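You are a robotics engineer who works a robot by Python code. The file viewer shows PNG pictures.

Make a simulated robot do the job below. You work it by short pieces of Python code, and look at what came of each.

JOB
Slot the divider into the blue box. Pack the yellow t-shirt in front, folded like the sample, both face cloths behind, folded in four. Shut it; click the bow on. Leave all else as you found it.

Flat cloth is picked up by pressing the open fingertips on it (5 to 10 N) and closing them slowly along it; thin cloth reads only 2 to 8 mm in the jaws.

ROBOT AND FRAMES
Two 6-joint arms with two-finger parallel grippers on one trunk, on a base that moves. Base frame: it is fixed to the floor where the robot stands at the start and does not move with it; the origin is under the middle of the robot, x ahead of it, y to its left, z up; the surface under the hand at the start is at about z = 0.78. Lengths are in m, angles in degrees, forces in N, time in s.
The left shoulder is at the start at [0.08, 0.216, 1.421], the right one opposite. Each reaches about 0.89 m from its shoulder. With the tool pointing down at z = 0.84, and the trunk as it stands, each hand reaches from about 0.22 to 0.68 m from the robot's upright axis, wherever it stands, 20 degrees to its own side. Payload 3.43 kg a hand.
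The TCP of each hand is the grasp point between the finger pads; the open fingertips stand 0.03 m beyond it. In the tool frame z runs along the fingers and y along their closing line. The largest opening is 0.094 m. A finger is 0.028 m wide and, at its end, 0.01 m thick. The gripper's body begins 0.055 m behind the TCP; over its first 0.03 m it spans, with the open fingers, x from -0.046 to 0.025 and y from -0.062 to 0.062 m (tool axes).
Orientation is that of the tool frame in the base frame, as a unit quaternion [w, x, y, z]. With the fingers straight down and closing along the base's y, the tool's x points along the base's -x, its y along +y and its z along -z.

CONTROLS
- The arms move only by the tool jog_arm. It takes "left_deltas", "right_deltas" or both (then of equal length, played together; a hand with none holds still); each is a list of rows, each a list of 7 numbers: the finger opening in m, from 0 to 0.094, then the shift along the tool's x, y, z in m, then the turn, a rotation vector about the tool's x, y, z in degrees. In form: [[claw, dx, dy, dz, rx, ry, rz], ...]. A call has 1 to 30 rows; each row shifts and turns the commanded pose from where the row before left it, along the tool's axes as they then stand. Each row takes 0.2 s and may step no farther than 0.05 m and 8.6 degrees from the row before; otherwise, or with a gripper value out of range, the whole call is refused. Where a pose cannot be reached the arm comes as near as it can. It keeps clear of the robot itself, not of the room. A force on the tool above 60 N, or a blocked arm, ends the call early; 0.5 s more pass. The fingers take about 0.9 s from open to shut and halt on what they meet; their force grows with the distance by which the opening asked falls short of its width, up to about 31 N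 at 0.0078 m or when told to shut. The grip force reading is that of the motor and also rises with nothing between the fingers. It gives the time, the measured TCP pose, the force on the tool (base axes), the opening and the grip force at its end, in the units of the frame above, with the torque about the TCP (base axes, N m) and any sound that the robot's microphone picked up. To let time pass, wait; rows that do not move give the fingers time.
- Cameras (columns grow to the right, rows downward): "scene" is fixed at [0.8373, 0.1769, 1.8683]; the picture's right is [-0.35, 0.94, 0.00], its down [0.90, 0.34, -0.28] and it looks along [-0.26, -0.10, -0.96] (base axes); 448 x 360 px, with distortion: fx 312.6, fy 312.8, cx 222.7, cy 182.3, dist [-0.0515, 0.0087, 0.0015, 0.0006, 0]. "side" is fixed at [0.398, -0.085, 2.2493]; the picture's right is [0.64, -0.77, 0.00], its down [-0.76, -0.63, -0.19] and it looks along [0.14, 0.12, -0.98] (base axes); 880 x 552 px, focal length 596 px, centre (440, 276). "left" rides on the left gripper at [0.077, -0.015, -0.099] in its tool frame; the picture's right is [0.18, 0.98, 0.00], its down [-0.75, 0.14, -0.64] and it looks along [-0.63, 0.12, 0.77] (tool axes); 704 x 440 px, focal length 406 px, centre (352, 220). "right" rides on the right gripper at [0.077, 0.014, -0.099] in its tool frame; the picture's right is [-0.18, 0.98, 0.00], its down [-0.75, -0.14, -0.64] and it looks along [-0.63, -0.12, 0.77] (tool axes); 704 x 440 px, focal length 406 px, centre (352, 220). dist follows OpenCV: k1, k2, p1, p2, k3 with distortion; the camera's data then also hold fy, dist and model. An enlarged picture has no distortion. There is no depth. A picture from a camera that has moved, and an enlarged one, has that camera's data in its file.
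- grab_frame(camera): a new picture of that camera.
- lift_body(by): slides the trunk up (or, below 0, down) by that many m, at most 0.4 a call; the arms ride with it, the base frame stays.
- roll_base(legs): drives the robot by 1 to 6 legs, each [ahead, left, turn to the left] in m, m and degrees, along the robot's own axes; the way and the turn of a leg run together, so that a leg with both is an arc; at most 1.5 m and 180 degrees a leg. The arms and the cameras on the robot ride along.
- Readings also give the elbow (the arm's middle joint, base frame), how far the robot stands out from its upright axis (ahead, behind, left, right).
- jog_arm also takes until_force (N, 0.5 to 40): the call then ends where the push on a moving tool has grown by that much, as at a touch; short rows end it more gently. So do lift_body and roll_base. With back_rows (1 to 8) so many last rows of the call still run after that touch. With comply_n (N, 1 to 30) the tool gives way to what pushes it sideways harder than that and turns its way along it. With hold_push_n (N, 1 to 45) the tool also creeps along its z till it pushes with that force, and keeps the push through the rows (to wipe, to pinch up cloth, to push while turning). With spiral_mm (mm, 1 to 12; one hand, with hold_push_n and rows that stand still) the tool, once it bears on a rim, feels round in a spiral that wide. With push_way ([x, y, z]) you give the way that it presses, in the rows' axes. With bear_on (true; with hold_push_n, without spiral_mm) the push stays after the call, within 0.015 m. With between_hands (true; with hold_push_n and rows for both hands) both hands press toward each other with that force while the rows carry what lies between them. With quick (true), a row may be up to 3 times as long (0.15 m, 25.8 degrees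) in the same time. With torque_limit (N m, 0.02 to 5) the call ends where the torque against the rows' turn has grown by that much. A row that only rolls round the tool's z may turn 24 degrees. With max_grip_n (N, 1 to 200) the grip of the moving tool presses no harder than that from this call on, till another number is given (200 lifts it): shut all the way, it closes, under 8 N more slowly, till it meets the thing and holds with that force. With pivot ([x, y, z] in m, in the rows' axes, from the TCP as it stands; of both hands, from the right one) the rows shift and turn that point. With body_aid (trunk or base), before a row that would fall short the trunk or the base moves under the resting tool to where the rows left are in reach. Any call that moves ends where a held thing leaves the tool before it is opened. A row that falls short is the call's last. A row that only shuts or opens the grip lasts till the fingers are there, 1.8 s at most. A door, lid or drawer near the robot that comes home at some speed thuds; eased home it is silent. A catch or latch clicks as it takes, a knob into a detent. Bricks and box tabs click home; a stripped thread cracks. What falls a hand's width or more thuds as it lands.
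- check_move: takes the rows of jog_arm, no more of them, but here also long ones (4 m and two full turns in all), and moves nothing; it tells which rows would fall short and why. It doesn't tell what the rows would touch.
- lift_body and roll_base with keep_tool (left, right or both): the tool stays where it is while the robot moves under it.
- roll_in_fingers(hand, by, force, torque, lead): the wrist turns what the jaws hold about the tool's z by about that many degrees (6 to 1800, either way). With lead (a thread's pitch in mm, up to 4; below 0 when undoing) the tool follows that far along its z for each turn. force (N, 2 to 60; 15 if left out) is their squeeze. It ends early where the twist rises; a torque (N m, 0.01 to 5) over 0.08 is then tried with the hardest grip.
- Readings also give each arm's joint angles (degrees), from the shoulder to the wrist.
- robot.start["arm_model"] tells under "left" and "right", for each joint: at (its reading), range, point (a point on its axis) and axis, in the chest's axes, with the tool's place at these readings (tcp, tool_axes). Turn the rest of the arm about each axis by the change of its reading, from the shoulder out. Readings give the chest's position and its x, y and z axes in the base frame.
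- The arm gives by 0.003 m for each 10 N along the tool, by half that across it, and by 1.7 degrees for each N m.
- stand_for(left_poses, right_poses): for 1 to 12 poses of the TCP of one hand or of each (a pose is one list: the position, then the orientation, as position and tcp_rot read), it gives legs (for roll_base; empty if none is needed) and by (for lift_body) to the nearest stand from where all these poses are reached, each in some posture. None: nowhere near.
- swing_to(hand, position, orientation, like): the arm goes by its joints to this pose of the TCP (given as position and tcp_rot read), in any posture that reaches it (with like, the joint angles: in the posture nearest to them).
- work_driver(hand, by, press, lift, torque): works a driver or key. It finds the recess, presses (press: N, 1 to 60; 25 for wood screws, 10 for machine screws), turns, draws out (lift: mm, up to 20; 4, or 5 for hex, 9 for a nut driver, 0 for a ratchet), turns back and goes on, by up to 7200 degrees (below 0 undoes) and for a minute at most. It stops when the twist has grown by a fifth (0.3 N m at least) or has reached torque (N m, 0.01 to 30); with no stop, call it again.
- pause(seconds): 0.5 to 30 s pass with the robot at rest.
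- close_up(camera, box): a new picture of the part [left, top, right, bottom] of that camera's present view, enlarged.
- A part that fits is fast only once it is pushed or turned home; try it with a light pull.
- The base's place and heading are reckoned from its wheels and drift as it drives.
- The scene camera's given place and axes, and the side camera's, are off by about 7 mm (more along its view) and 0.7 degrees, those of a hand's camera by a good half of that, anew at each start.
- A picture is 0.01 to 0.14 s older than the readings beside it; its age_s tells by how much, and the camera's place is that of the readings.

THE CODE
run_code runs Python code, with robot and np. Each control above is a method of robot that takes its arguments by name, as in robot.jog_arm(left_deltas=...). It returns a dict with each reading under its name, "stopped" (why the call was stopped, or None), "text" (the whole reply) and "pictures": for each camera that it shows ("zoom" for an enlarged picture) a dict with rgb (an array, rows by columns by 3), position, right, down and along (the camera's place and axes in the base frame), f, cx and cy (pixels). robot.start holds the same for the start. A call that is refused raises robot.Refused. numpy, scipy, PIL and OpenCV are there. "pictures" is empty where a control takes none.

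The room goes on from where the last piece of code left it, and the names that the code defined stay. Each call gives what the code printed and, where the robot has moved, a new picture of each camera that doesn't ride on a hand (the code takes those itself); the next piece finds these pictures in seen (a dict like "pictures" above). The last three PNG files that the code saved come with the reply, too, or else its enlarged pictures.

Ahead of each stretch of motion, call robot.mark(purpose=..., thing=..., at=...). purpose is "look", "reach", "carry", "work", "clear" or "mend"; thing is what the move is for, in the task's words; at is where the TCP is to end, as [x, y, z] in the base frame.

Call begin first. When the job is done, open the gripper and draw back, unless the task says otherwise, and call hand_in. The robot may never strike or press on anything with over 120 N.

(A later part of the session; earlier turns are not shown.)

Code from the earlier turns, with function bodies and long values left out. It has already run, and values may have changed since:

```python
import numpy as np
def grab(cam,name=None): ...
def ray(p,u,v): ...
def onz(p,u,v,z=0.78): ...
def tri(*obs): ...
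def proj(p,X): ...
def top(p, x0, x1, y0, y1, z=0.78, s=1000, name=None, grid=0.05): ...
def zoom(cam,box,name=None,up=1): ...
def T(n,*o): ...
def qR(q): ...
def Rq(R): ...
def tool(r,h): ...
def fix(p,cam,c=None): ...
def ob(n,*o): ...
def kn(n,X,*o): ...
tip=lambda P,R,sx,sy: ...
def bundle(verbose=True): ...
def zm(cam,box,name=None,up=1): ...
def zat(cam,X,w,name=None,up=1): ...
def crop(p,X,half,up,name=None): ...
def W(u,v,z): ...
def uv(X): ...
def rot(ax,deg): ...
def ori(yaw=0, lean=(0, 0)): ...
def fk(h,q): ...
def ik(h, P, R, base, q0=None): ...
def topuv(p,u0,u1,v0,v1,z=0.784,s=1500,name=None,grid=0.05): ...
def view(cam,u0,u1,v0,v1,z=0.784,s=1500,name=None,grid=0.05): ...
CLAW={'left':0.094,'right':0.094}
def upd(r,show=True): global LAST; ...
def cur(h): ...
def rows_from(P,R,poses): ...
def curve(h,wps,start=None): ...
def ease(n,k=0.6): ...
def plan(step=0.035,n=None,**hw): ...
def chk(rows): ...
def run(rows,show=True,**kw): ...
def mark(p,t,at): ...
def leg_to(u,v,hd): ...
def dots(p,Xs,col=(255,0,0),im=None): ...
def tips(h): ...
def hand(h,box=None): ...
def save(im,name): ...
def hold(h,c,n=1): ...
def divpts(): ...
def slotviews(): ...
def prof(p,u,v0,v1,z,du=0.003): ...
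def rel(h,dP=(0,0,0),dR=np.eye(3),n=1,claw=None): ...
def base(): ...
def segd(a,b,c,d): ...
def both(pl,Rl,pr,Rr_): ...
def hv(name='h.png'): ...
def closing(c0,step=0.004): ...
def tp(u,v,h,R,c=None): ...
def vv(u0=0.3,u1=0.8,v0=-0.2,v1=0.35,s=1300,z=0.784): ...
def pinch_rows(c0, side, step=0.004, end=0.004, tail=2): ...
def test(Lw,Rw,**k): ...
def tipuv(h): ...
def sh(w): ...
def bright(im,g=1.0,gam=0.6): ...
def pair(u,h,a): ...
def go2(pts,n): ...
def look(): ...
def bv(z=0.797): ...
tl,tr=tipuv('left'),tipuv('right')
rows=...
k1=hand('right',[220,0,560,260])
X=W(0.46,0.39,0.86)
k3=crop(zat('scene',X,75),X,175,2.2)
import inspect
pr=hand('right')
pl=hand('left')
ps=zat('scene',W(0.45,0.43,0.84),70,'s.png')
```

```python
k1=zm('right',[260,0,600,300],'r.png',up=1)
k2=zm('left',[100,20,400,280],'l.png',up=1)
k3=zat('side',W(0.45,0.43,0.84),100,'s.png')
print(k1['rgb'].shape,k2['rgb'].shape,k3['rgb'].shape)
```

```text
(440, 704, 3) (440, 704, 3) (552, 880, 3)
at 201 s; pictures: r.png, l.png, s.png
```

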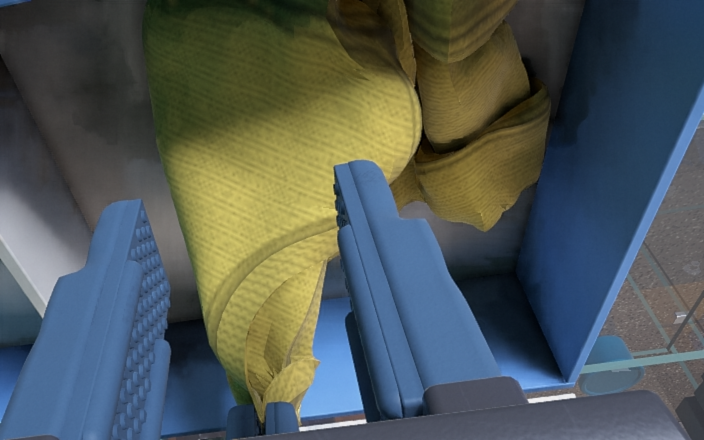

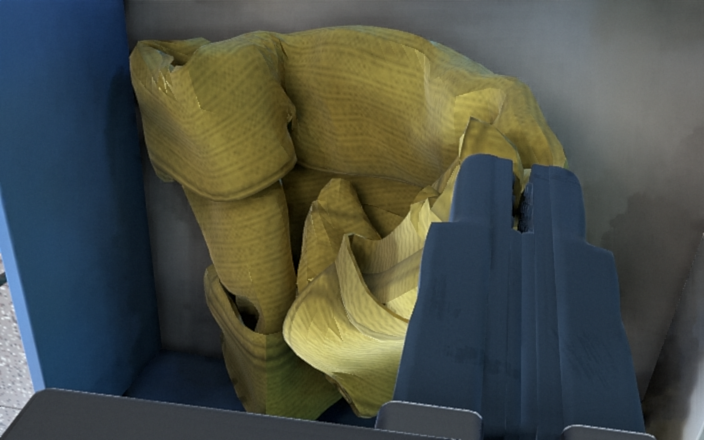

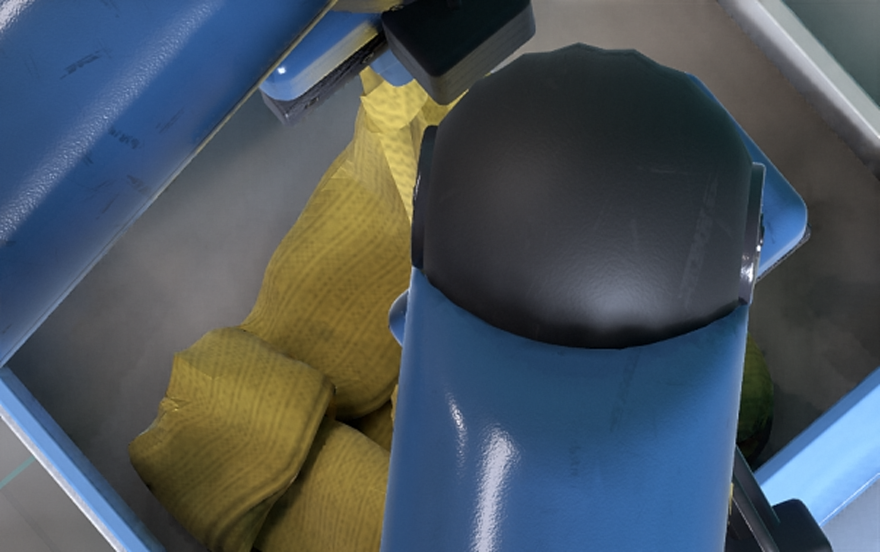

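```python
def show(o):
    print(o if not isinstance(o,tuple) else (uv(o[0]).round(4),o[1:]))
o=tri((k2,345,235),(ps,232,152)); print(o)
def epi(pa,u,v,pb,zs=np.arange(0.79,0.91,0.01)):
    out=[]
    for z in zs:
        X=onz(pa,u,v,z); out.append((round(z,3),uv(X)[:2].round(3),np.round(proj(pb,X),0)))
    return out
for pt in [(345,235),(285,330),(330,375),(365,415),(335,180)]:
    print(pt)
    for e in epi(k2,*pt,k1): print('   ',e)
```

```text
(array([0.4927, 0.3591, 0.8361]), [np.float64(0.0009088382381942999), np.float64(0.0009088382381943065)])
(345, 235)
    (np.float64(0.79), array([0.425, 0.405]), array([372.,  75.]))
    (np.float64(0.8), array([0.428, 0.41 ]), array([371., 101.]))
    (np.float64(0.81), array([0.43 , 0.415]), array([370., 127.]))
    (np.float64(0.82), array([0.432, 0.42 ]), array([369., 154.]))
    (np.float64(0.83), array([0.434, 0.425]), array([367., 182.]))
    (np.float64(0.84), array([0.436, 0.43 ]), array([366., 209.]))
    (np.float64(0.85), array([0.439, 0.435]), array([365., 238.]))
    (np.float64(0.86), array([0.441, 0.44 ]), array([364., 267.]))
    (np.float64(0.87), array([0.443, 0.445]), array([363., 297.]))
    (np.float64(0.88), array([0.445, 0.45 ]), array([361., 327.]))
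    (np.float64(0.89), array([0.447, 0.455]), array([360., 358.]))
    (np.float64(0.9), array([0.45, 0.46]), array([359., 389.]))
(285, 330)
    (np.float64(0.79), array([0.402, 0.354]), array([443., -84.]))
    (np.float64(0.8), array([0.405, 0.361]), array([439., -47.]))
    (np.float64(0.81), array([0.408, 0.368]), array([435.,  -9.]))
    (np.float64(0.82), array([0.411, 0.375]), array([431.,  28.]))
    (np.float64(0.83), array([0.414, 0.382]), array([427.,  66.]))
    (np.float64(0.84), array([0.417, 0.389]), array([423., 104.]))
    (np.float64(0.85), array([0.42 , 0.396]), array([419., 143.]))
    (np.float64(0.86), array([0.424, 0.403]), array([415., 181.]))
    (np.float64(0.87), array([0.427, 0.41 ]), array([411., 219.]))
    (np.float64(0.88), array([0.43 , 0.417]), array([407., 258.]))
    (np.float64(0.89), array([0.433, 0.424]), array([402., 297.]))
    (np.float64(0.9), array([0.436, 0.431]), array([398., 336.]))
(330, 375)
    (np.float64(0.79), array([0.422, 0.333]), array([ 380., -145.]))
    (np.float64(0.8), array([0.424, 0.341]), array([ 378., -103.]))
    (np.float64(0.81), array([0.427, 0.349]), array([376., -60.]))
    (np.float64(0.82), array([0.429, 0.357]), array([375., -18.]))
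    (np.float64(0.83), array([0.431, 0.365]), array([373.,  24.]))
    (np.float64(0.84), array([0.434, 0.372]), array([371.,  66.]))
    (np.float64(0.85), array([0.436, 0.38 ]), array([369., 109.]))
    (np.float64(0.86), array([0.438, 0.388]), array([368., 151.]))
    (np.float64(0.87), array([0.441, 0.396]), array([366., 193.]))
    (np.float64(0.88), array([0.443, 0.404]), array([364., 235.]))
    (np.float64(0.89), array([0.445, 0.412]), array([363., 277.]))
    (np.float64(0.9), array([0.448, 0.42 ]), array([361., 319.]))
(365, 415)
    (np.float64(0.79), array([0.439, 0.313]), array([ 318., -217.]))
    (np.float64(0.8), array([0.441, 0.322]), array([ 319., -168.]))
    (np.float64(0.81), array([0.443, 0.33 ]), array([ 319., -120.]))
    (np.float64(0.82), array([0.444, 0.339]), array([320., -72.]))
    (np.float64(0.83), array([0.446, 0.348]), array([321., -24.]))
    (np.float64(0.84), array([0.448, 0.356]), array([322.,  23.]))
    (np.float64(0.85), array([0.449, 0.365]), array([322.,  70.]))
    (np.float64(0.86), array([0.451, 0.374]), array([323., 117.]))
    (np.float64(0.87), array([0.453, 0.382]), array([324., 163.]))
    (np.float64(0.88), array([0.454, 0.391]), array([325., 209.]))
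    (np.float64(0.89), array([0.456, 0.4  ]), array([326., 255.]))
    (np.float64(0.9), array([0.458, 0.408]), array([326., 300.]))
(335, 180)
    (np.float64(0.79), array([0.42 , 0.427]), array([384., 121.]))
    (np.float64(0.8), array([0.423, 0.431]), array([383., 144.]))
    (np.float64(0.81), array([0.425, 0.435]), array([381., 168.]))
    (np.float64(0.82), array([0.428, 0.44 ]), array([380., 192.]))
    (np.float64(0.83), array([0.43 , 0.444]), array([379., 216.]))
    (np.float64(0.84), array([0.432, 0.448]), array([377., 241.]))
    (np.float64(0.85), array([0.435, 0.452]), array([375., 267.]))
    (np.float64(0.86), array([0.437, 0.456]), array([374., 294.]))
    (np.float64(0.87), array([0.44, 0.46]), array([372., 321.]))
    (np.float64(0.88), array([0.442, 0.464]), array([371., 348.]))
    (np.float64(0.89), array([0.445, 0.469]), array([369., 377.]))
    (np.float64(0.9), array([0.447, 0.473]), array([367., 406.]))
at 201 s; pictures: none, as the robot has not moved
```

```python
for pt in [(418,120),(400,72),(395,175),(350,55)]:
    print(pt)
    for e in epi(k1,*pt,k2,np.arange(0.82,0.875,0.01)): print('   ',e, np.round(proj(ps,onz(k1,*pt,e[0])),0))
Pl,Rl=cur('left')[:2] if isinstance(cur('left'),tuple) else (None,None)
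print(cur('left'))
for yaw,a,b in [(75,28,5),(70,28,0),(75,30,8),(90,30,10)]:
    R=ori(yaw,(a,b))
    wp=tp(0.437,0.395,0.06,R,0.05)
    try: print(yaw,a,b,both(Pl,Rl,wp[0],R))
    except Exception as e: print(e)
    rows=plan(right=[wp]); chk(rows)
```

```text
(418, 120)
    (np.float64(0.82), array([0.414, 0.409]), array([293., 254.])) [208. 112.]
    (np.float64(0.83), array([0.416, 0.402]), array([291., 285.])) [199. 105.]
    (np.float64(0.84), array([0.419, 0.395]), array([289., 317.])) [190.  98.]
    (np.float64(0.85), array([0.421, 0.387]), array([287., 351.])) [180.  91.]
    (np.float64(0.86), array([0.424, 0.38 ]), array([285., 386.])) [171.  83.]
    (np.float64(0.87), array([0.426, 0.373]), array([283., 422.])) [161.  76.]
(400, 72)
    (np.float64(0.82), array([0.421, 0.388]), array([311., 305.])) [168. 105.]
    (np.float64(0.83), array([0.423, 0.382]), array([308., 334.])) [161.  99.]
    (np.float64(0.84), array([0.425, 0.376]), array([306., 363.])) [154.  92.]
    (np.float64(0.85), array([0.427, 0.37 ]), array([303., 393.])) [146.  85.]
    (np.float64(0.86), array([0.429, 0.364]), array([301., 425.])) [138.  78.]
    (np.float64(0.87), array([0.431, 0.358]), array([298., 458.])) [130.  71.]
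(395, 175)
    (np.float64(0.82), array([0.422, 0.432]), array([317., 197.])) [241. 145.]
    (np.float64(0.83), array([0.424, 0.424]), array([314., 232.])) [231. 136.]
    (np.float64(0.84), array([0.426, 0.416]), array([311., 268.])) [220. 128.]
    (np.float64(0.85), array([0.428, 0.408]), array([308., 305.])) [209. 119.]
    (np.float64(0.86), array([0.43 , 0.399]), array([305., 343.])) [198. 110.]
    (np.float64(0.87), array([0.432, 0.391]), array([302., 383.])) [187. 101.]
(350, 55)
    (np.float64(0.82), array([0.437, 0.378]), array([354., 334.])) [139. 123.]
    (np.float64(0.83), array([0.439, 0.373]), array([350., 361.])) [133. 116.]
    (np.float64(0.84), array([0.44 , 0.367]), array([346., 388.])) [127. 108.]
    (np.float64(0.85), array([0.441, 0.362]), array([342., 417.])) [121. 100.]
    (np.float64(0.86), array([0.442, 0.357]), array([338., 448.])) [114.  92.]
    (np.float64(0.87), array([0.444, 0.351]), array([334., 479.])) [108.  84.]
(array([0.5504, 0.3918, 0.9345]), array([[ 0.1461,  0.9887, -0.0332],
       [ 0.9819, -0.1409,  0.1269],
       [ 0.1208, -0.0512, -0.9914]]))
[  -7.   15.    0.   85.   -7. -104.  -84.] 0.0 [-50.  10.   0.  75. -20. -64. -19.] 0.0 gap 0.114
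75 28 5 None
right hand would fall short: row 4, 5 (row 4: the arm would meet the robot's body; short by 0.009 m and 3.0 degrees; no clear posture reaches the last pose from here; it does with the base 0.0 m ahead and 0.1 to the left; it does with the tool turned by [5.0, 14.0, 3.0] degrees about the base axes; with body_aid the robot looks for a place from which the rows are in reach)
[  -7.   15.    0.   85.   -7. -104.  -84.] 0.0 [-52.  13.   0.  71. -24. -68. -12.] 0.0 gap 0.101
70 28 0 None
right hand would fall short: row 4, 5, 6 (row 4: the arm would meet the other arm; short by 0.013 m and 5.0 degrees; no clear posture reaches the last pose from here; it does with the base 0.0 m ahead and 0.1 to the left; it does with the tool turned by [13.0, 4.0, 6.0] degrees about the base axes; with body_aid the robot looks for a place from which the rows are in reach)
[  -7.   15.    0.   85.   -7. -104.  -84.] 0.0 [-50.   8.   0.  77. -20. -60. -19.] 0.0 gap 0.126
75 30 8 None
right hand would fall short: row 5, 6 (row 5: the arm would meet the robot's body; short by 0.011 m and 4.0 degrees; no clear posture reaches the last pose from here; it does with the base 0.0 m ahead and 0.1 to the left; it does with the tool turned by [5.0, 14.0, 4.0] degrees about the base axes; with body_aid the robot looks for a place from which the rows are in reach)
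[  -7.   15.    0.   85.   -7. -104.  -84.] 0.0 [-50.   7.   0.  78. -18. -58. -35.] 0.0 gap 0.133
90 30 10 None
right hand would fall short: row 4, 5 (row 4: the arm would meet the robot's body; short by 0.006 m and 2.0 degrees; no clear posture reaches the last pose from here; it does with the base 0.0 m ahead and 0.1 to the left; it does with the tool turned by [2.0, 15.0, 3.0] degrees about the base axes; with body_aid the robot looks for a place from which the rows are in reach)
at 201 s; pictures: scene, side
```

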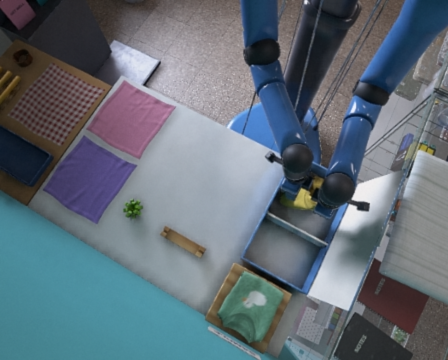

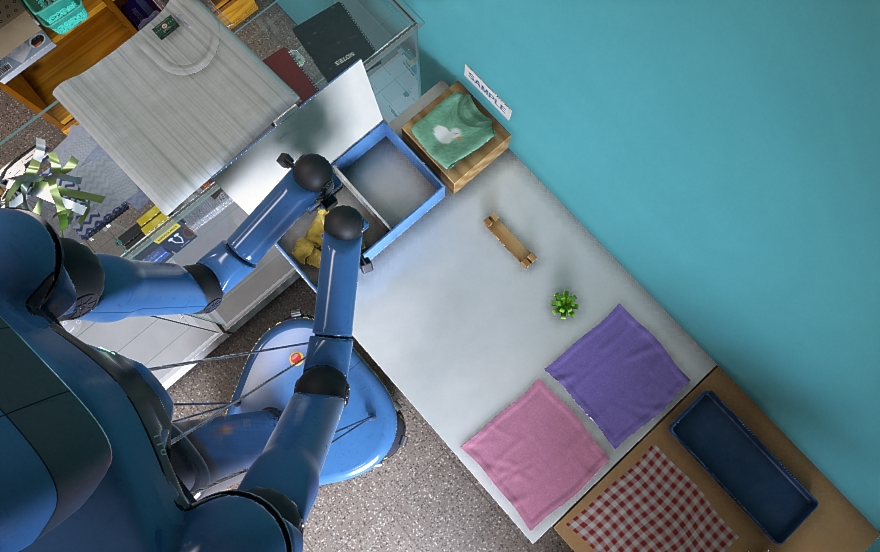

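```python
for yaw,a,b in [(75,20,12),(75,24,18),(75,28,22),(75,22,20),(80,25,25),(65,28,22),(75,18,8)]:
    R=ori(yaw,(a,b))
    wp=tp(0.437,0.395,0.06,R,0.05)
    both(Pl,Rl,wp[0],R)
    rows=plan(right=[wp]); o=robot.check_move(**rows); print(yaw,a,b,o['text'][:140])
```

```text
[  -7.   15.    0.   85.   -7. -104.  -84.] 0.0 [-45.  10.   0.  77.  -6. -64. -29.] 0.0 gap 0.128
Traceback (most recent call last):
  File "code96", line 6, in <module>
    rows=plan(right=[wp]); o=robot.check_move(**rows); print(yaw,a,b,o['text'][:140])
                             ~~~~~~~~~~~~~~~~^^^^^^^^
Refused: give rows for one hand, or as many for the one as for the other
at 201 s; pictures: none, as the robot has not moved
```

```python
print(rows.keys() if isinstance(rows,dict) else type(rows))
for yaw,a,b in [(75,20,12),(75,24,18),(75,28,22),(75,22,20),(80,25,25),(65,28,22),(75,18,8)]:
    R=ori(yaw,(a,b))
    wp=tp(0.437,0.395,0.06,R,0.05)
    print(yaw,a,b); both(Pl,Rl,wp[0],R)
    rows=plan(right=[wp]); o=chk(rows)
```

```text
dict_keys(['right'])
75 20 12
[  -7.   15.    0.   85.   -7. -104.  -84.] 0.0 [-45.  10.   0.  77.  -6. -64. -29.] 0.0 gap 0.128
every row is in reach
75 24 18
[  -7.   15.    0.   85.   -7. -104.  -84.] 0.0 [-44.   6.   0.  80.  -4. -56. -30.] 0.0 gap 0.154
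every row is in reach
75 28 22
[  -7.   15.    0.   85.   -7. -104.  -84.] 0.0 [-44.   3.   0.  81.  -4. -49. -29.] 0.0 gap 0.165
every row is in reach
75 22 20
[  -7.   15.    0.   85.   -7. -104.  -84.] 0.0 [-42.   6.   0.  80.   0. -56. -33.] 0.0 gap 0.155
every row is in reach
80 25 25
[  -7.   15.    0.   85.   -7. -104.  -84.] 0.0 [-41.   3.   0.  81.   3. -49. -40.] 0.0 gap 0.165
every row is in reach
65 28 22
[  -7.   15.    0.   85.   -7. -104.  -84.] 0.0 [-44.   3.   0.  81.  -4. -49. -19.] 0.0 gap 0.165
every row is in reach
75 18 8
[  -7.   15.    0.   85.   -7. -104.  -84.] 0.0 [-46.  12.   0.  74.  -8. -69. -28.] 0.0 gap 0.112
every row is in reach
at 201 s; pictures: scene, side
```

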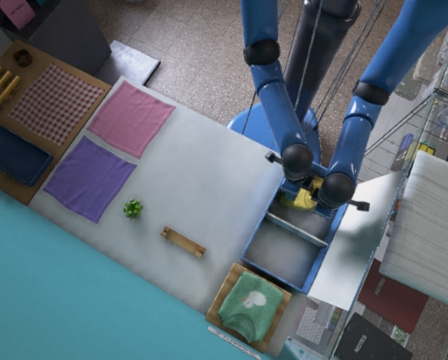

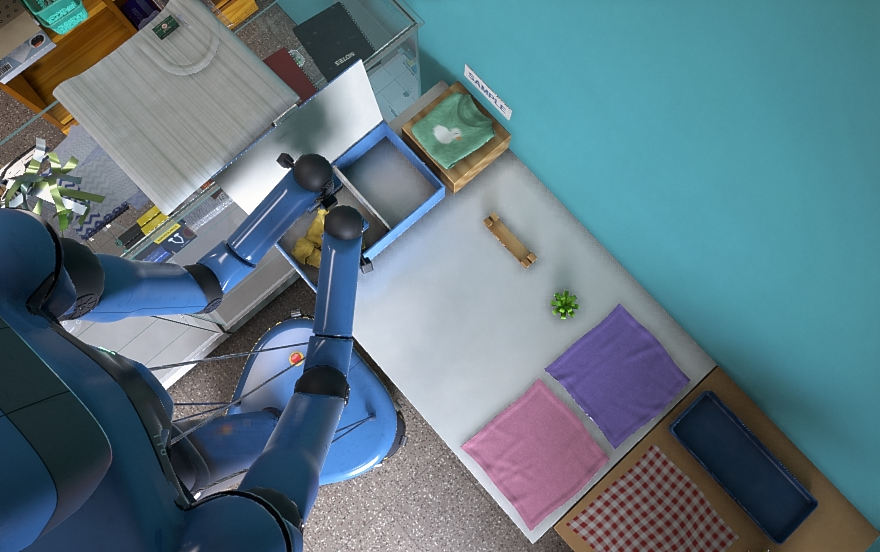

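```python
Rg=ori(75,(28,20))
print(Rg.round(3))
mark('reach','yellow t-shirt',W(0.425,0.386,0.866))
rows=plan(right=[tp(0.420,0.383,0.098,Rg,0.056)],n=5)
o=chk(rows)
if 'every row' in o['text']:
    r=run(rows)
k1=zm('right',[180,0,560,300],'r.png'); k2=zm('left',[100,140,500,440],'l.png')
ps=zat('scene',W(0.45,0.43,0.84),70,'s.png')
print(tips('right'))
```

```text
[[-0.278 -0.818  0.503]
 [-0.856  0.449  0.257]
 [-0.436 -0.359 -0.825]]
right hand would fall short: row 5 (row 5: the arm would meet the robot's body; short by 0.005 m and 2.0 degrees; no clear posture reaches the last pose from here; it does with the base 0.0 m ahead and 0.1 to the left; it does with the tool turned by [-6.0, 14.0, 1.0] degrees about the base axes; with body_aid the robot looks for a place from which the rows are in reach)
[array([0.5004, 0.2888, 0.9019]), array([0.5445, 0.2821, 0.9019]), array([0.5043, 0.3149, 0.9073]), array([0.5484, 0.3083, 0.9074])]
at 201 s; pictures: scene, side, r.png, l.png, s.png
```

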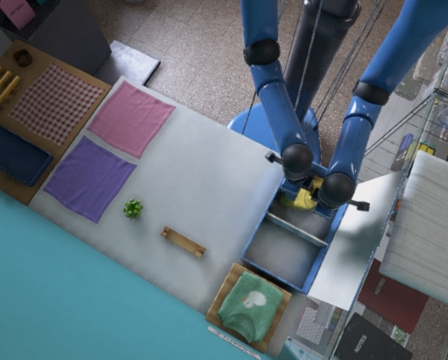

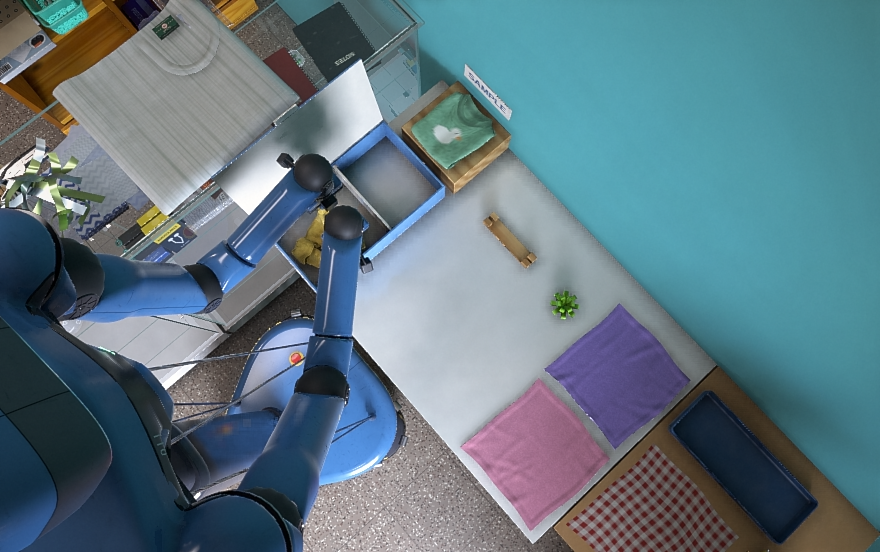

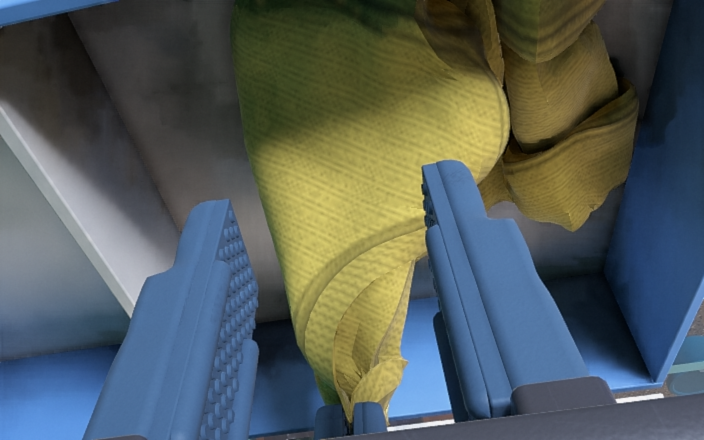

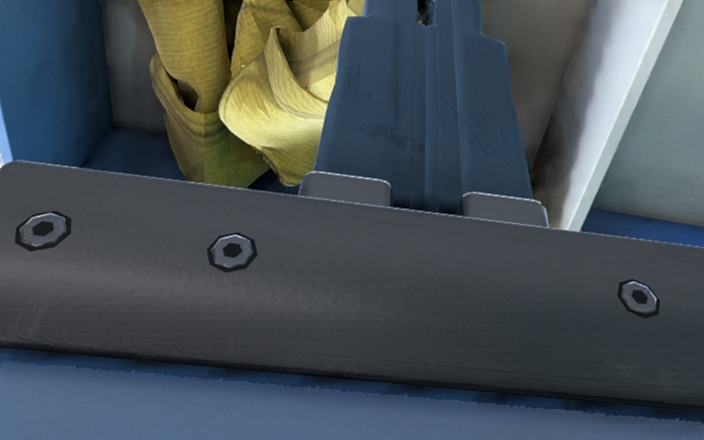

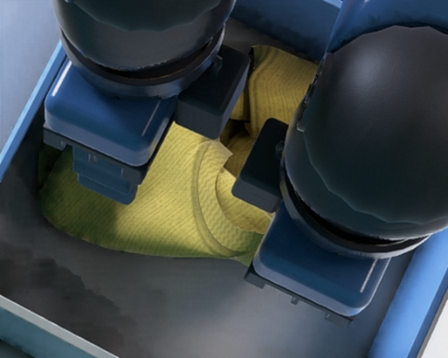

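```python
Rg=ori(75,(24,22))
mark('reach','yellow t-shirt',W(0.413,0.375,0.90))
rows=plan(right=[tp(0.425,0.385,0.096,Rg,0.056)],n=5)
o=chk(rows)
if 'every row' in o['text']:
    r=run(rows)
k1=zm('right',[180,0,560,300],'r.png'); k2=zm('left',[100,100,440,290],'l.png')
ps=zat('scene',W(0.45,0.43,0.84),70,'s.png')
print([uv(t).round(4) for t in tips('right')])
```

```text
every row is in reach
t 202.3 stopped None chest [0.0665, 0.1993, 1.4605]
  left [0.4869 0.4687 0.9348] F [1.8, 1.8, -0.2] T [-0.19, 0.19, 0.07] gap 0.0025 g 9.6 q [3.6, 4.2, 0.0, 99.0, -7.3, -105.6, -95.1]
  right [0.4134 0.3739 0.9009] F [2.2, -0.7, -0.2] T [0.02, 0.32, 0.17] gap 0.0554 g 0.0 q [-55.3, 3.4, 0.0, 88.3, -8.0, -59.7, -17.8]
[array([0.3983, 0.3819, 0.8614]), array([0.4483, 0.3642, 0.8776]), array([0.4027, 0.4055, 0.8738]), array([0.4526, 0.3878, 0.89  ])]
at 202 s; pictures: scene, side, r.png, l.png, s.png
```

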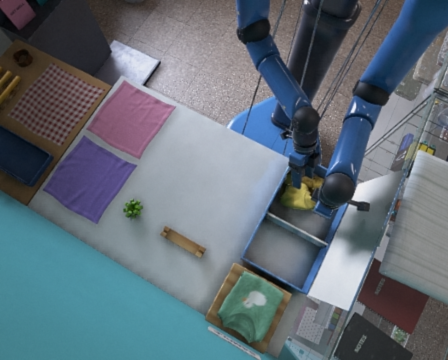

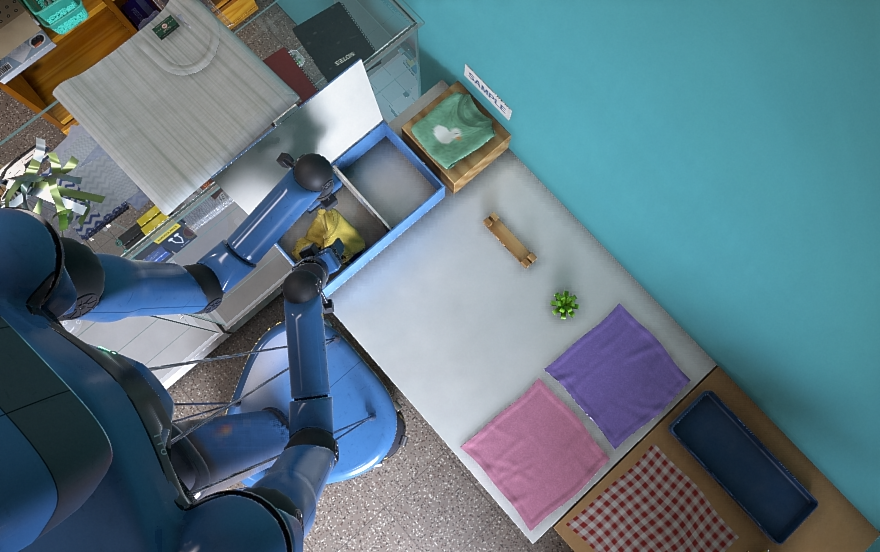

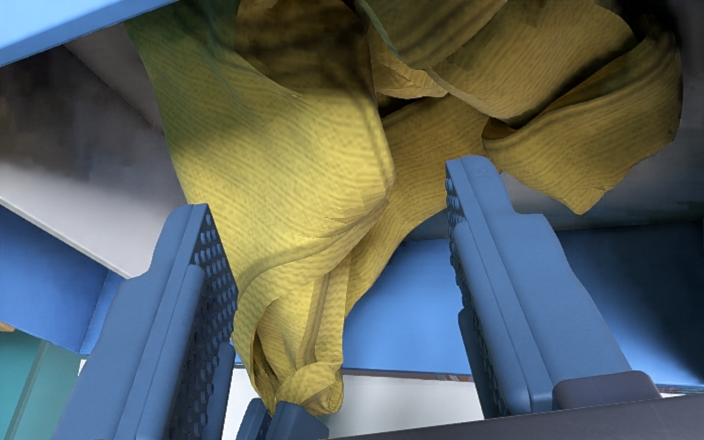

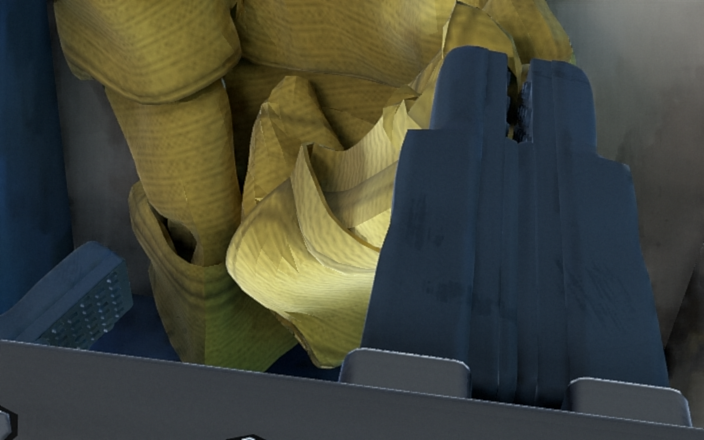

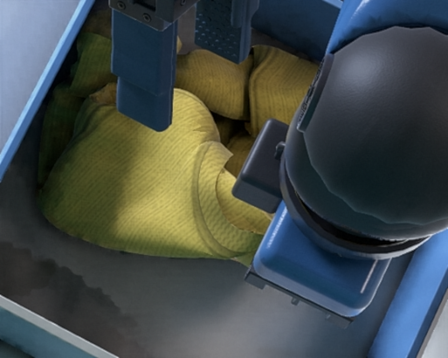

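```python
def T(*o):
    X,e=tri(*o); return uv(X).round(4),np.round(e,4)
print(T((k1,385,203),(k2,303,148),(ps,232,152)))
print(T((k1,385,203),(k2,303,148)))
for pt in [(390,165),(375,100),(362,40),(300,95),(240,50),(330,150),(280,150)]:
    print(pt)
    for z in np.arange(0.81,0.865,0.01):
        X=onz(k1,*pt,z); print('   ',round(z,3),uv(X)[:2].round(3),np.round(proj(k2,X)),np.round(proj(ps,X)))
k4=zat('side',W(0.44,0.41,0.84),70,'s2.png')
```

```text
(array([0.4362, 0.4276, 0.8391]), array([0.0009, 0.0012, 0.0014]))
(array([0.4371, 0.4283, 0.8387]), array([0.0004, 0.0004]))
(390, 165)
    0.81 [0.448 0.445] [371.  62.] [238. 201.]
    0.82 [0.441 0.432] [335. 111.] [227. 175.]
    0.83 [0.434 0.42 ] [298. 161.] [216. 148.]
    0.84 [0.426 0.407] [261. 212.] [205. 121.]
    0.85 [0.419 0.395] [222. 265.] [194.  93.]
    0.86 [0.412 0.382] [183. 318.] [183.  66.]
(375, 100)
    0.81 [0.439 0.411] [330. 163.] [188. 157.]
    0.82 [0.432 0.401] [299. 203.] [180. 134.]
    0.83 [0.426 0.391] [267. 244.] [173. 110.]
    0.84 [0.419 0.381] [234. 286.] [166.  87.]
    0.85 [0.412 0.371] [200. 329.] [158.  62.]
    0.86 [0.406 0.361] [164. 374.] [151.  38.]
(362, 40)
    0.81 [0.432 0.387] [304. 225.] [153. 127.]
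    0.82 [0.426 0.379] [276. 260.] [148. 105.]
    0.83 [0.42 0.37] [246. 296.] [144.  84.]
    0.84 [0.414 0.362] [216. 333.] [139.  62.]
    0.85 [0.408 0.354] [184. 371.] [134.  40.]
    0.86 [0.401 0.345] [152. 410.] [128.  18.]
(300, 95)
    0.81 [0.463 0.402] [405. 203.] [154. 187.]
    0.82 [0.455 0.392] [370. 239.] [149. 162.]
    0.83 [0.446 0.383] [334. 277.] [144. 136.]
    0.84 [0.438 0.374] [296. 316.] [139. 110.]
    0.85 [0.429 0.364] [258. 356.] [134.  83.]
    0.86 [0.421 0.355] [218. 398.] [129.  57.]
(240, 50)
    0.81 [0.472 0.378] [423. 268.] [109. 181.]
    0.82 [0.462 0.371] [388. 299.] [107. 156.]
    0.83 [0.453 0.363] [352. 332.] [105. 130.]
    0.84 [0.444 0.356] [315. 365.] [103. 105.]
    0.85 [0.435 0.348] [276. 400.] [101.  79.]
    0.86 [0.426 0.34 ] [236. 436.] [100.  52.]
(330, 150)
    0.81 [0.467 0.431] [431. 119.] [200. 220.]
    0.82 [0.459 0.42 ] [392. 163.] [192. 192.]
    0.83 [0.45  0.408] [353. 208.] [183. 164.]
    0.84 [0.441 0.396] [312. 254.] [175. 135.]
    0.85 [0.432 0.385] [270. 302.] [167. 106.]
    0.86 [0.424 0.373] [228. 350.] [158.  77.]
(280, 150)
    0.81 [0.488 0.426] [496. 146.] [176. 248.]
    0.82 [0.477 0.415] [454. 188.] [169. 218.]
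    0.83 [0.467 0.404] [410. 231.] [163. 187.]
    0.84 [0.457 0.393] [366. 274.] [156. 157.]
    0.85 [0.447 0.381] [320. 319.] [150. 126.]
    0.86 [0.436 0.37 ] [273. 366.] [143.  95.]
at 202 s; pictures: s2.png
```

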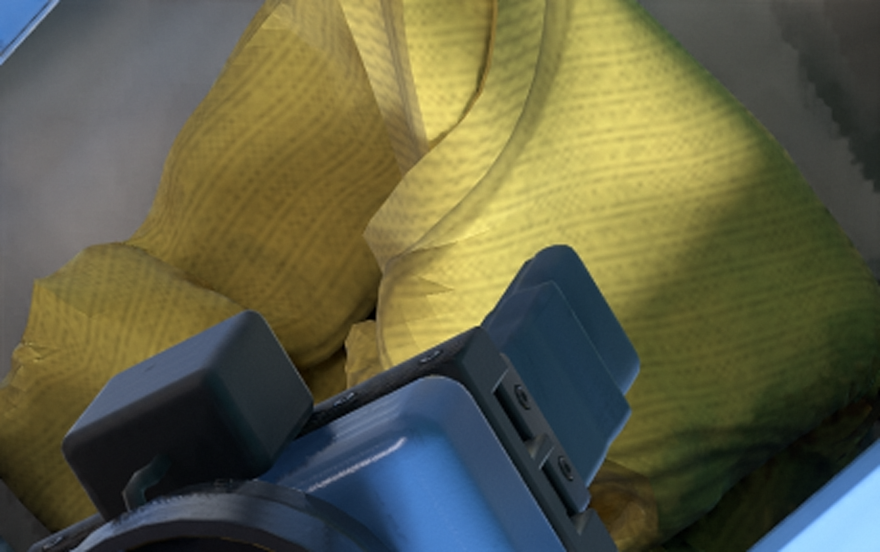

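```python
mark('reach','yellow t-shirt',W(0.423,0.383,0.86))
rows=plan(right=[tp(0.434,0.393,0.055,Rg,0.056)],n=3)
o=chk(rows)
if 'every row' in o['text']:
    r=run(rows)
k1=zm('right',[180,20,560,320],'r.png'); k2=zm('left',[100,100,440,290],'l.png')
ps=zat('scene',W(0.45,0.41,0.84),60,'s.png')
print([uv(t).round(4) for t in tips('right')])
print(np.round(pinch_rows(0.056,-0.5,step=0.006),4))
```

```text
every row is in reach
t 203.4 stopped None chest [0.0662, 0.1992, 1.4605]
  left [0.4867 0.4686 0.935 ] F [1.8, 1.9, -0.1] T [-0.21, 0.21, 0.08] gap 0.0025 g 9.7 q [3.6, 4.2, 0.0, 99.0, -7.3, -105.7, -95.1]
  right [0.4211 0.3826 0.861 ] F [1.0, -1.2, 1.1] T [0.01, 0.16, 0.18] gap 0.0554 g 0.1 q [-54.9, 6.6, 0.0, 77.4, -8.2, -52.5, -17.0]
[array([0.4057, 0.3903, 0.8216]), array([0.4558, 0.3727, 0.8375]), array([0.4101, 0.414 , 0.8338]), array([0.4602, 0.3964, 0.8496])]
[[ 0.0503  0.     -0.0014  0.      0.      0.      0.    ]
 [ 0.0445  0.     -0.0014  0.      0.      0.      0.    ]
 [ 0.0388  0.     -0.0014  0.      0.      0.      0.    ]
 [ 0.033   0.     -0.0014  0.      0.      0.      0.    ]
 [ 0.0273  0.     -0.0014  0.      0.      0.      0.    ]
 [ 0.0215  0.     -0.0014  0.      0.      0.      0.    ]
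 [ 0.0158  0.     -0.0014  0.      0.      0.      0.    ]
 [ 0.01    0.     -0.0014  0.      0.      0.      0.    ]
 [ 0.      0.     -0.0015  0.      0.      0.      0.    ]
 [ 0.      0.      0.      0.      0.      0.      0.    ]
 [ 0.      0.      0.      0.      0.      0.      0.    ]]
at 204 s; pictures: scene, side, r.png, l.png, s.png
```

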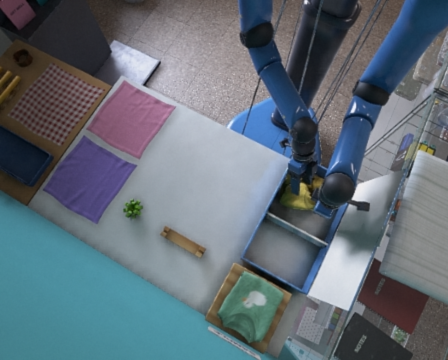

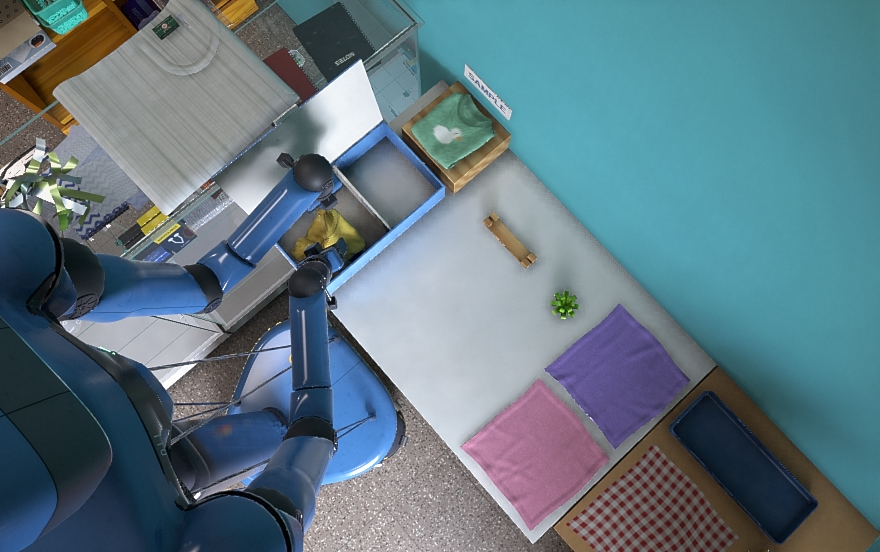

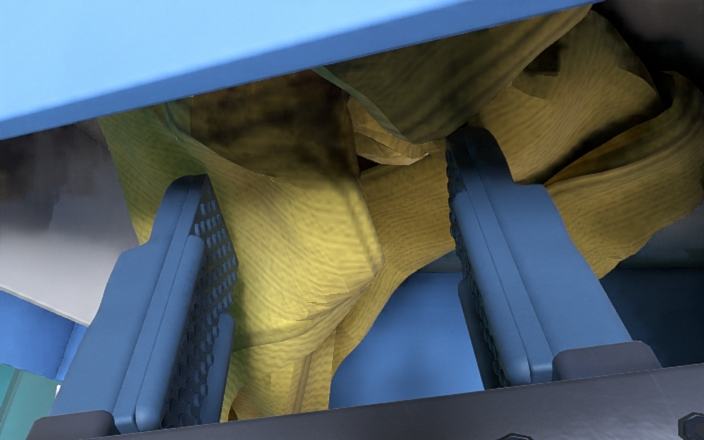

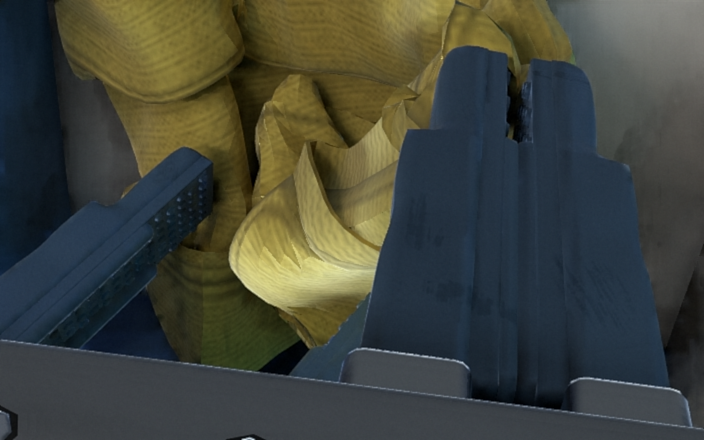

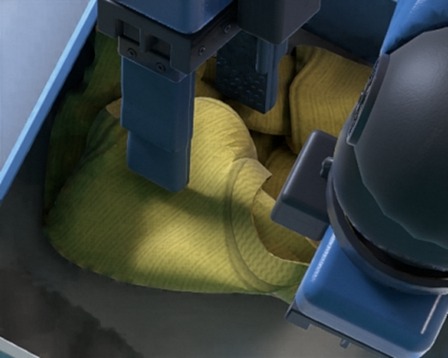

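```python
mark('work','yellow t-shirt',W(0.435,0.379,0.865))
rows={'right':[list(map(float,x)) for x in pinch_rows(0.056,-0.5,step=0.006)]}
r=run(rows)
k1=zm('right',[180,20,560,320],'r.png'); k2=zm('left',[100,100,440,290],'l.png')
ps=zat('scene',W(0.45,0.41,0.84),60,'s.png')
print(tipuv('right'))
```

```text
t 206.1 stopped None chest [0.0661, 0.1991, 1.4605]
  left [0.4866 0.4685 0.935 ] F [1.7, 1.8, -0.1] T [-0.19, 0.19, 0.08] gap 0.0025 g 9.4 q [3.6, 4.2, 0.0, 99.0, -7.3, -105.7, -95.1]
  right [0.4332 0.3787 0.8642] F [0.9, -0.2, -1.0] T [-0.03, -0.02, 0.04] gap 0.0036 g 31.0 q [-53.2, 7.2, 0.0, 77.2, -7.0, -52.7, -19.2]
[0.445  0.3895 0.8388]
at 206 s; pictures: scene, side, r.png, l.png, s.png
```

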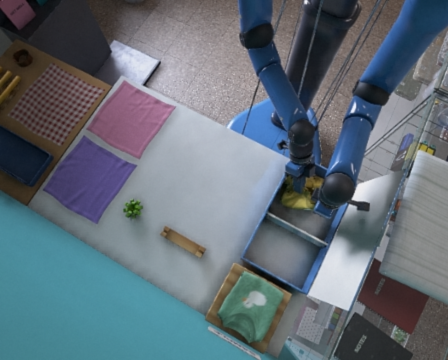

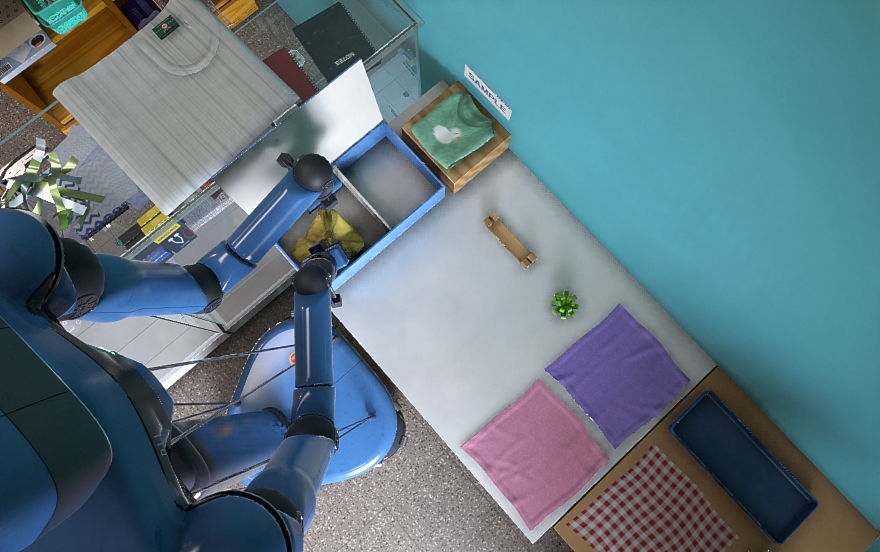

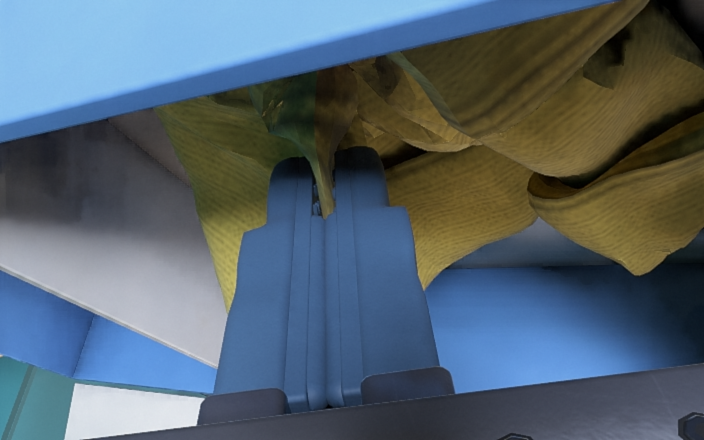

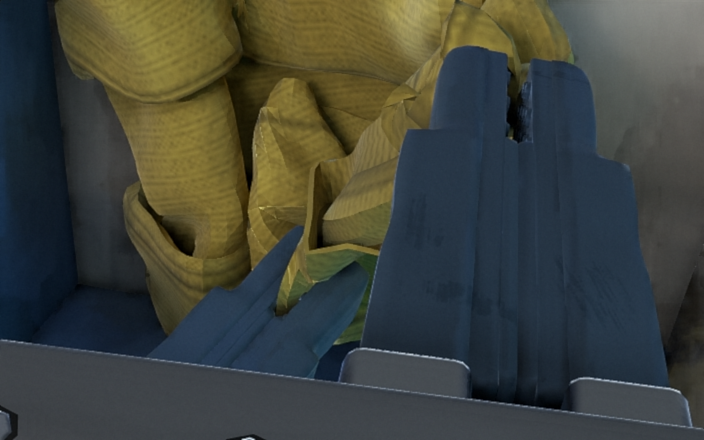

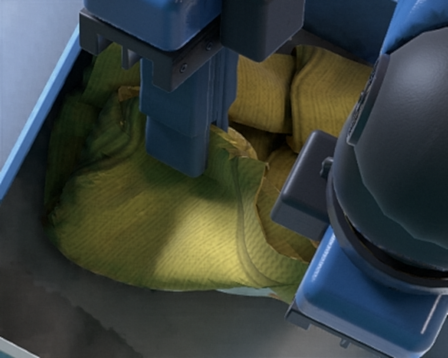

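```python
RL=ori(-90,(0,7)); RR=ori(90,(0,12))
mark('mend','yellow t-shirt',W(0.535,0.42,0.955))
Lw=[tp(0.490,0.473,0.130,RL,0.0),tp(0.535,0.474,0.145,RL,0.0)]
Rw=[tp(0.485,0.371,0.122,ori(88,(4,13)),0.0),tp(0.535,0.368,0.145,RR,0.0)]
rows=plan(left=Lw,right=Rw,step=0.018)
print(len(rows['left']))
o=chk(rows)
if 'every row' in o['text']: r=run(rows)
pl=hand('left'); pr=hand('right')
save(bright(pr['rgb'],1,0.75),'r.png'); save(bright(pl['rgb'],1,0.75),'l.png')
k4=zat('side',W(0.45,0.43,0.81),90,'s2.png')
```

```text
10
every row is in reach
t 208.7 stopped None chest [0.0662, 0.1992, 1.4605]
  left [0.535  0.4701 0.9549] F [0.6, 0.5, 0.8] T [-0.22, 0.0, -0.02] gap 0.0025 g 9.3 q [3.4, 10.5, 0.0, 94.6, -7.4, -104.7, -95.4]
  right [0.5349 0.3615 0.9549] F [-0.1, 0.2, -1.2] T [-0.08, 0.16, -0.03] gap 0.0032 g 31.0 q [-38.3, 30.0, 0.0, 64.9, 9.5, -87.4, -52.1]
at 209 s; pictures: scene, side, r.png, l.png, s2.png
```

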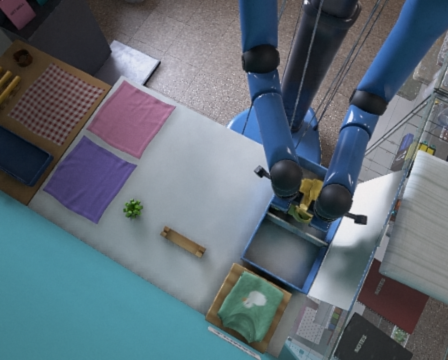

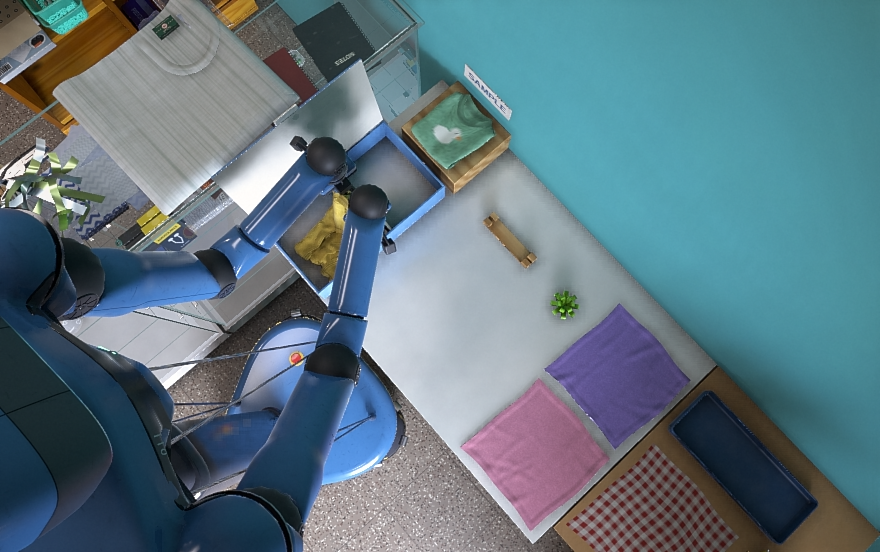

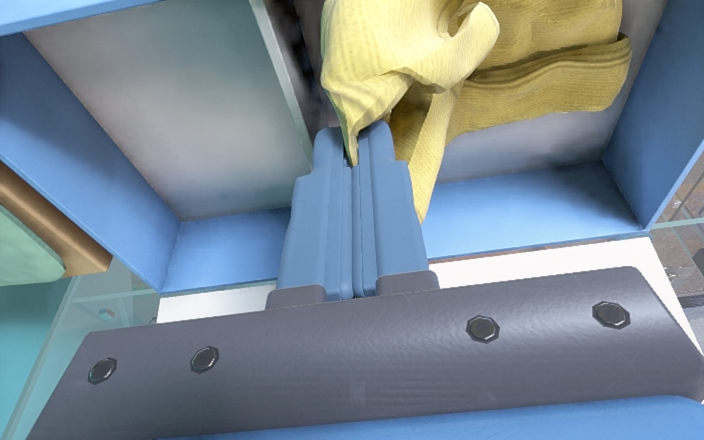

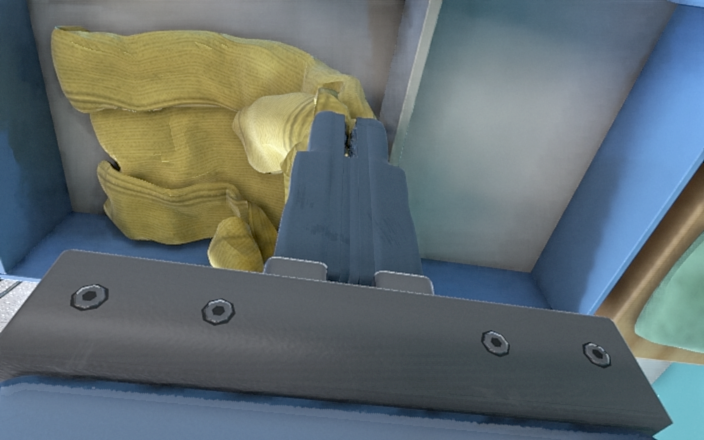

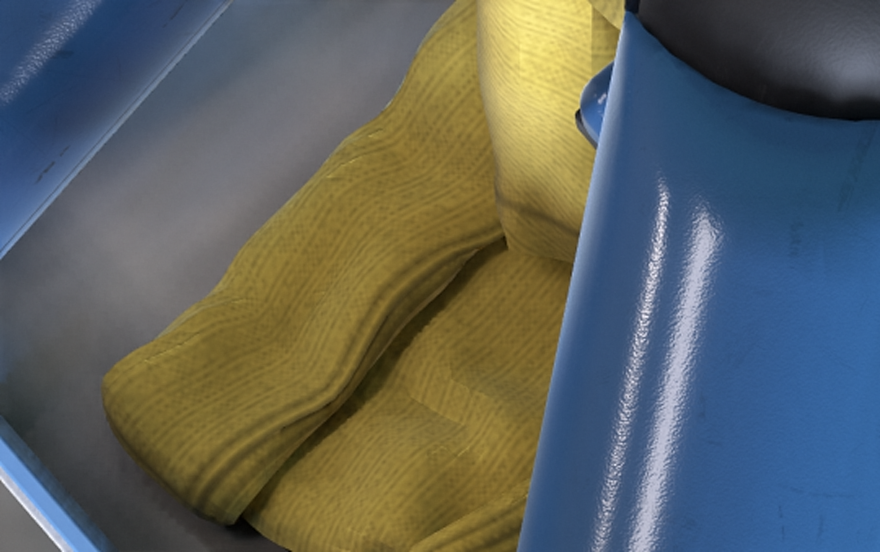

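```python
k2=zm('left',[20,0,400,280],'l.png')
k1=zm('right',[300,0,680,240],'r.png')
topuv(pl,0.33,0.58,0.31,0.56,z=0.792,s=2600,name='t.png',grid=0.025)
for pt in [(53,35),(60,80),(92,120),(100,165),(105,205),(130,238),(200,243),(200,32),(300,52),(370,110)]:
    print(pt,uv(onz(pl,*pt,0.795)).round(3))
```

```text
(53, 35) [0.362 0.462 0.795]
(60, 80) [0.361 0.436 0.795]
(92, 120) [0.376 0.412 0.795]
(100, 165) [0.377 0.378 0.795]
(105, 205) [0.375 0.345 0.795]
(130, 238) [0.39  0.316 0.795]
(200, 243) [0.445 0.32  0.795]
(200, 32) [0.448 0.479 0.795]
(300, 52) [0.508 0.479 0.795]
(370, 110) [0.558 0.45  0.795]
at 209 s; pictures: l.png, r.png, t.png
```

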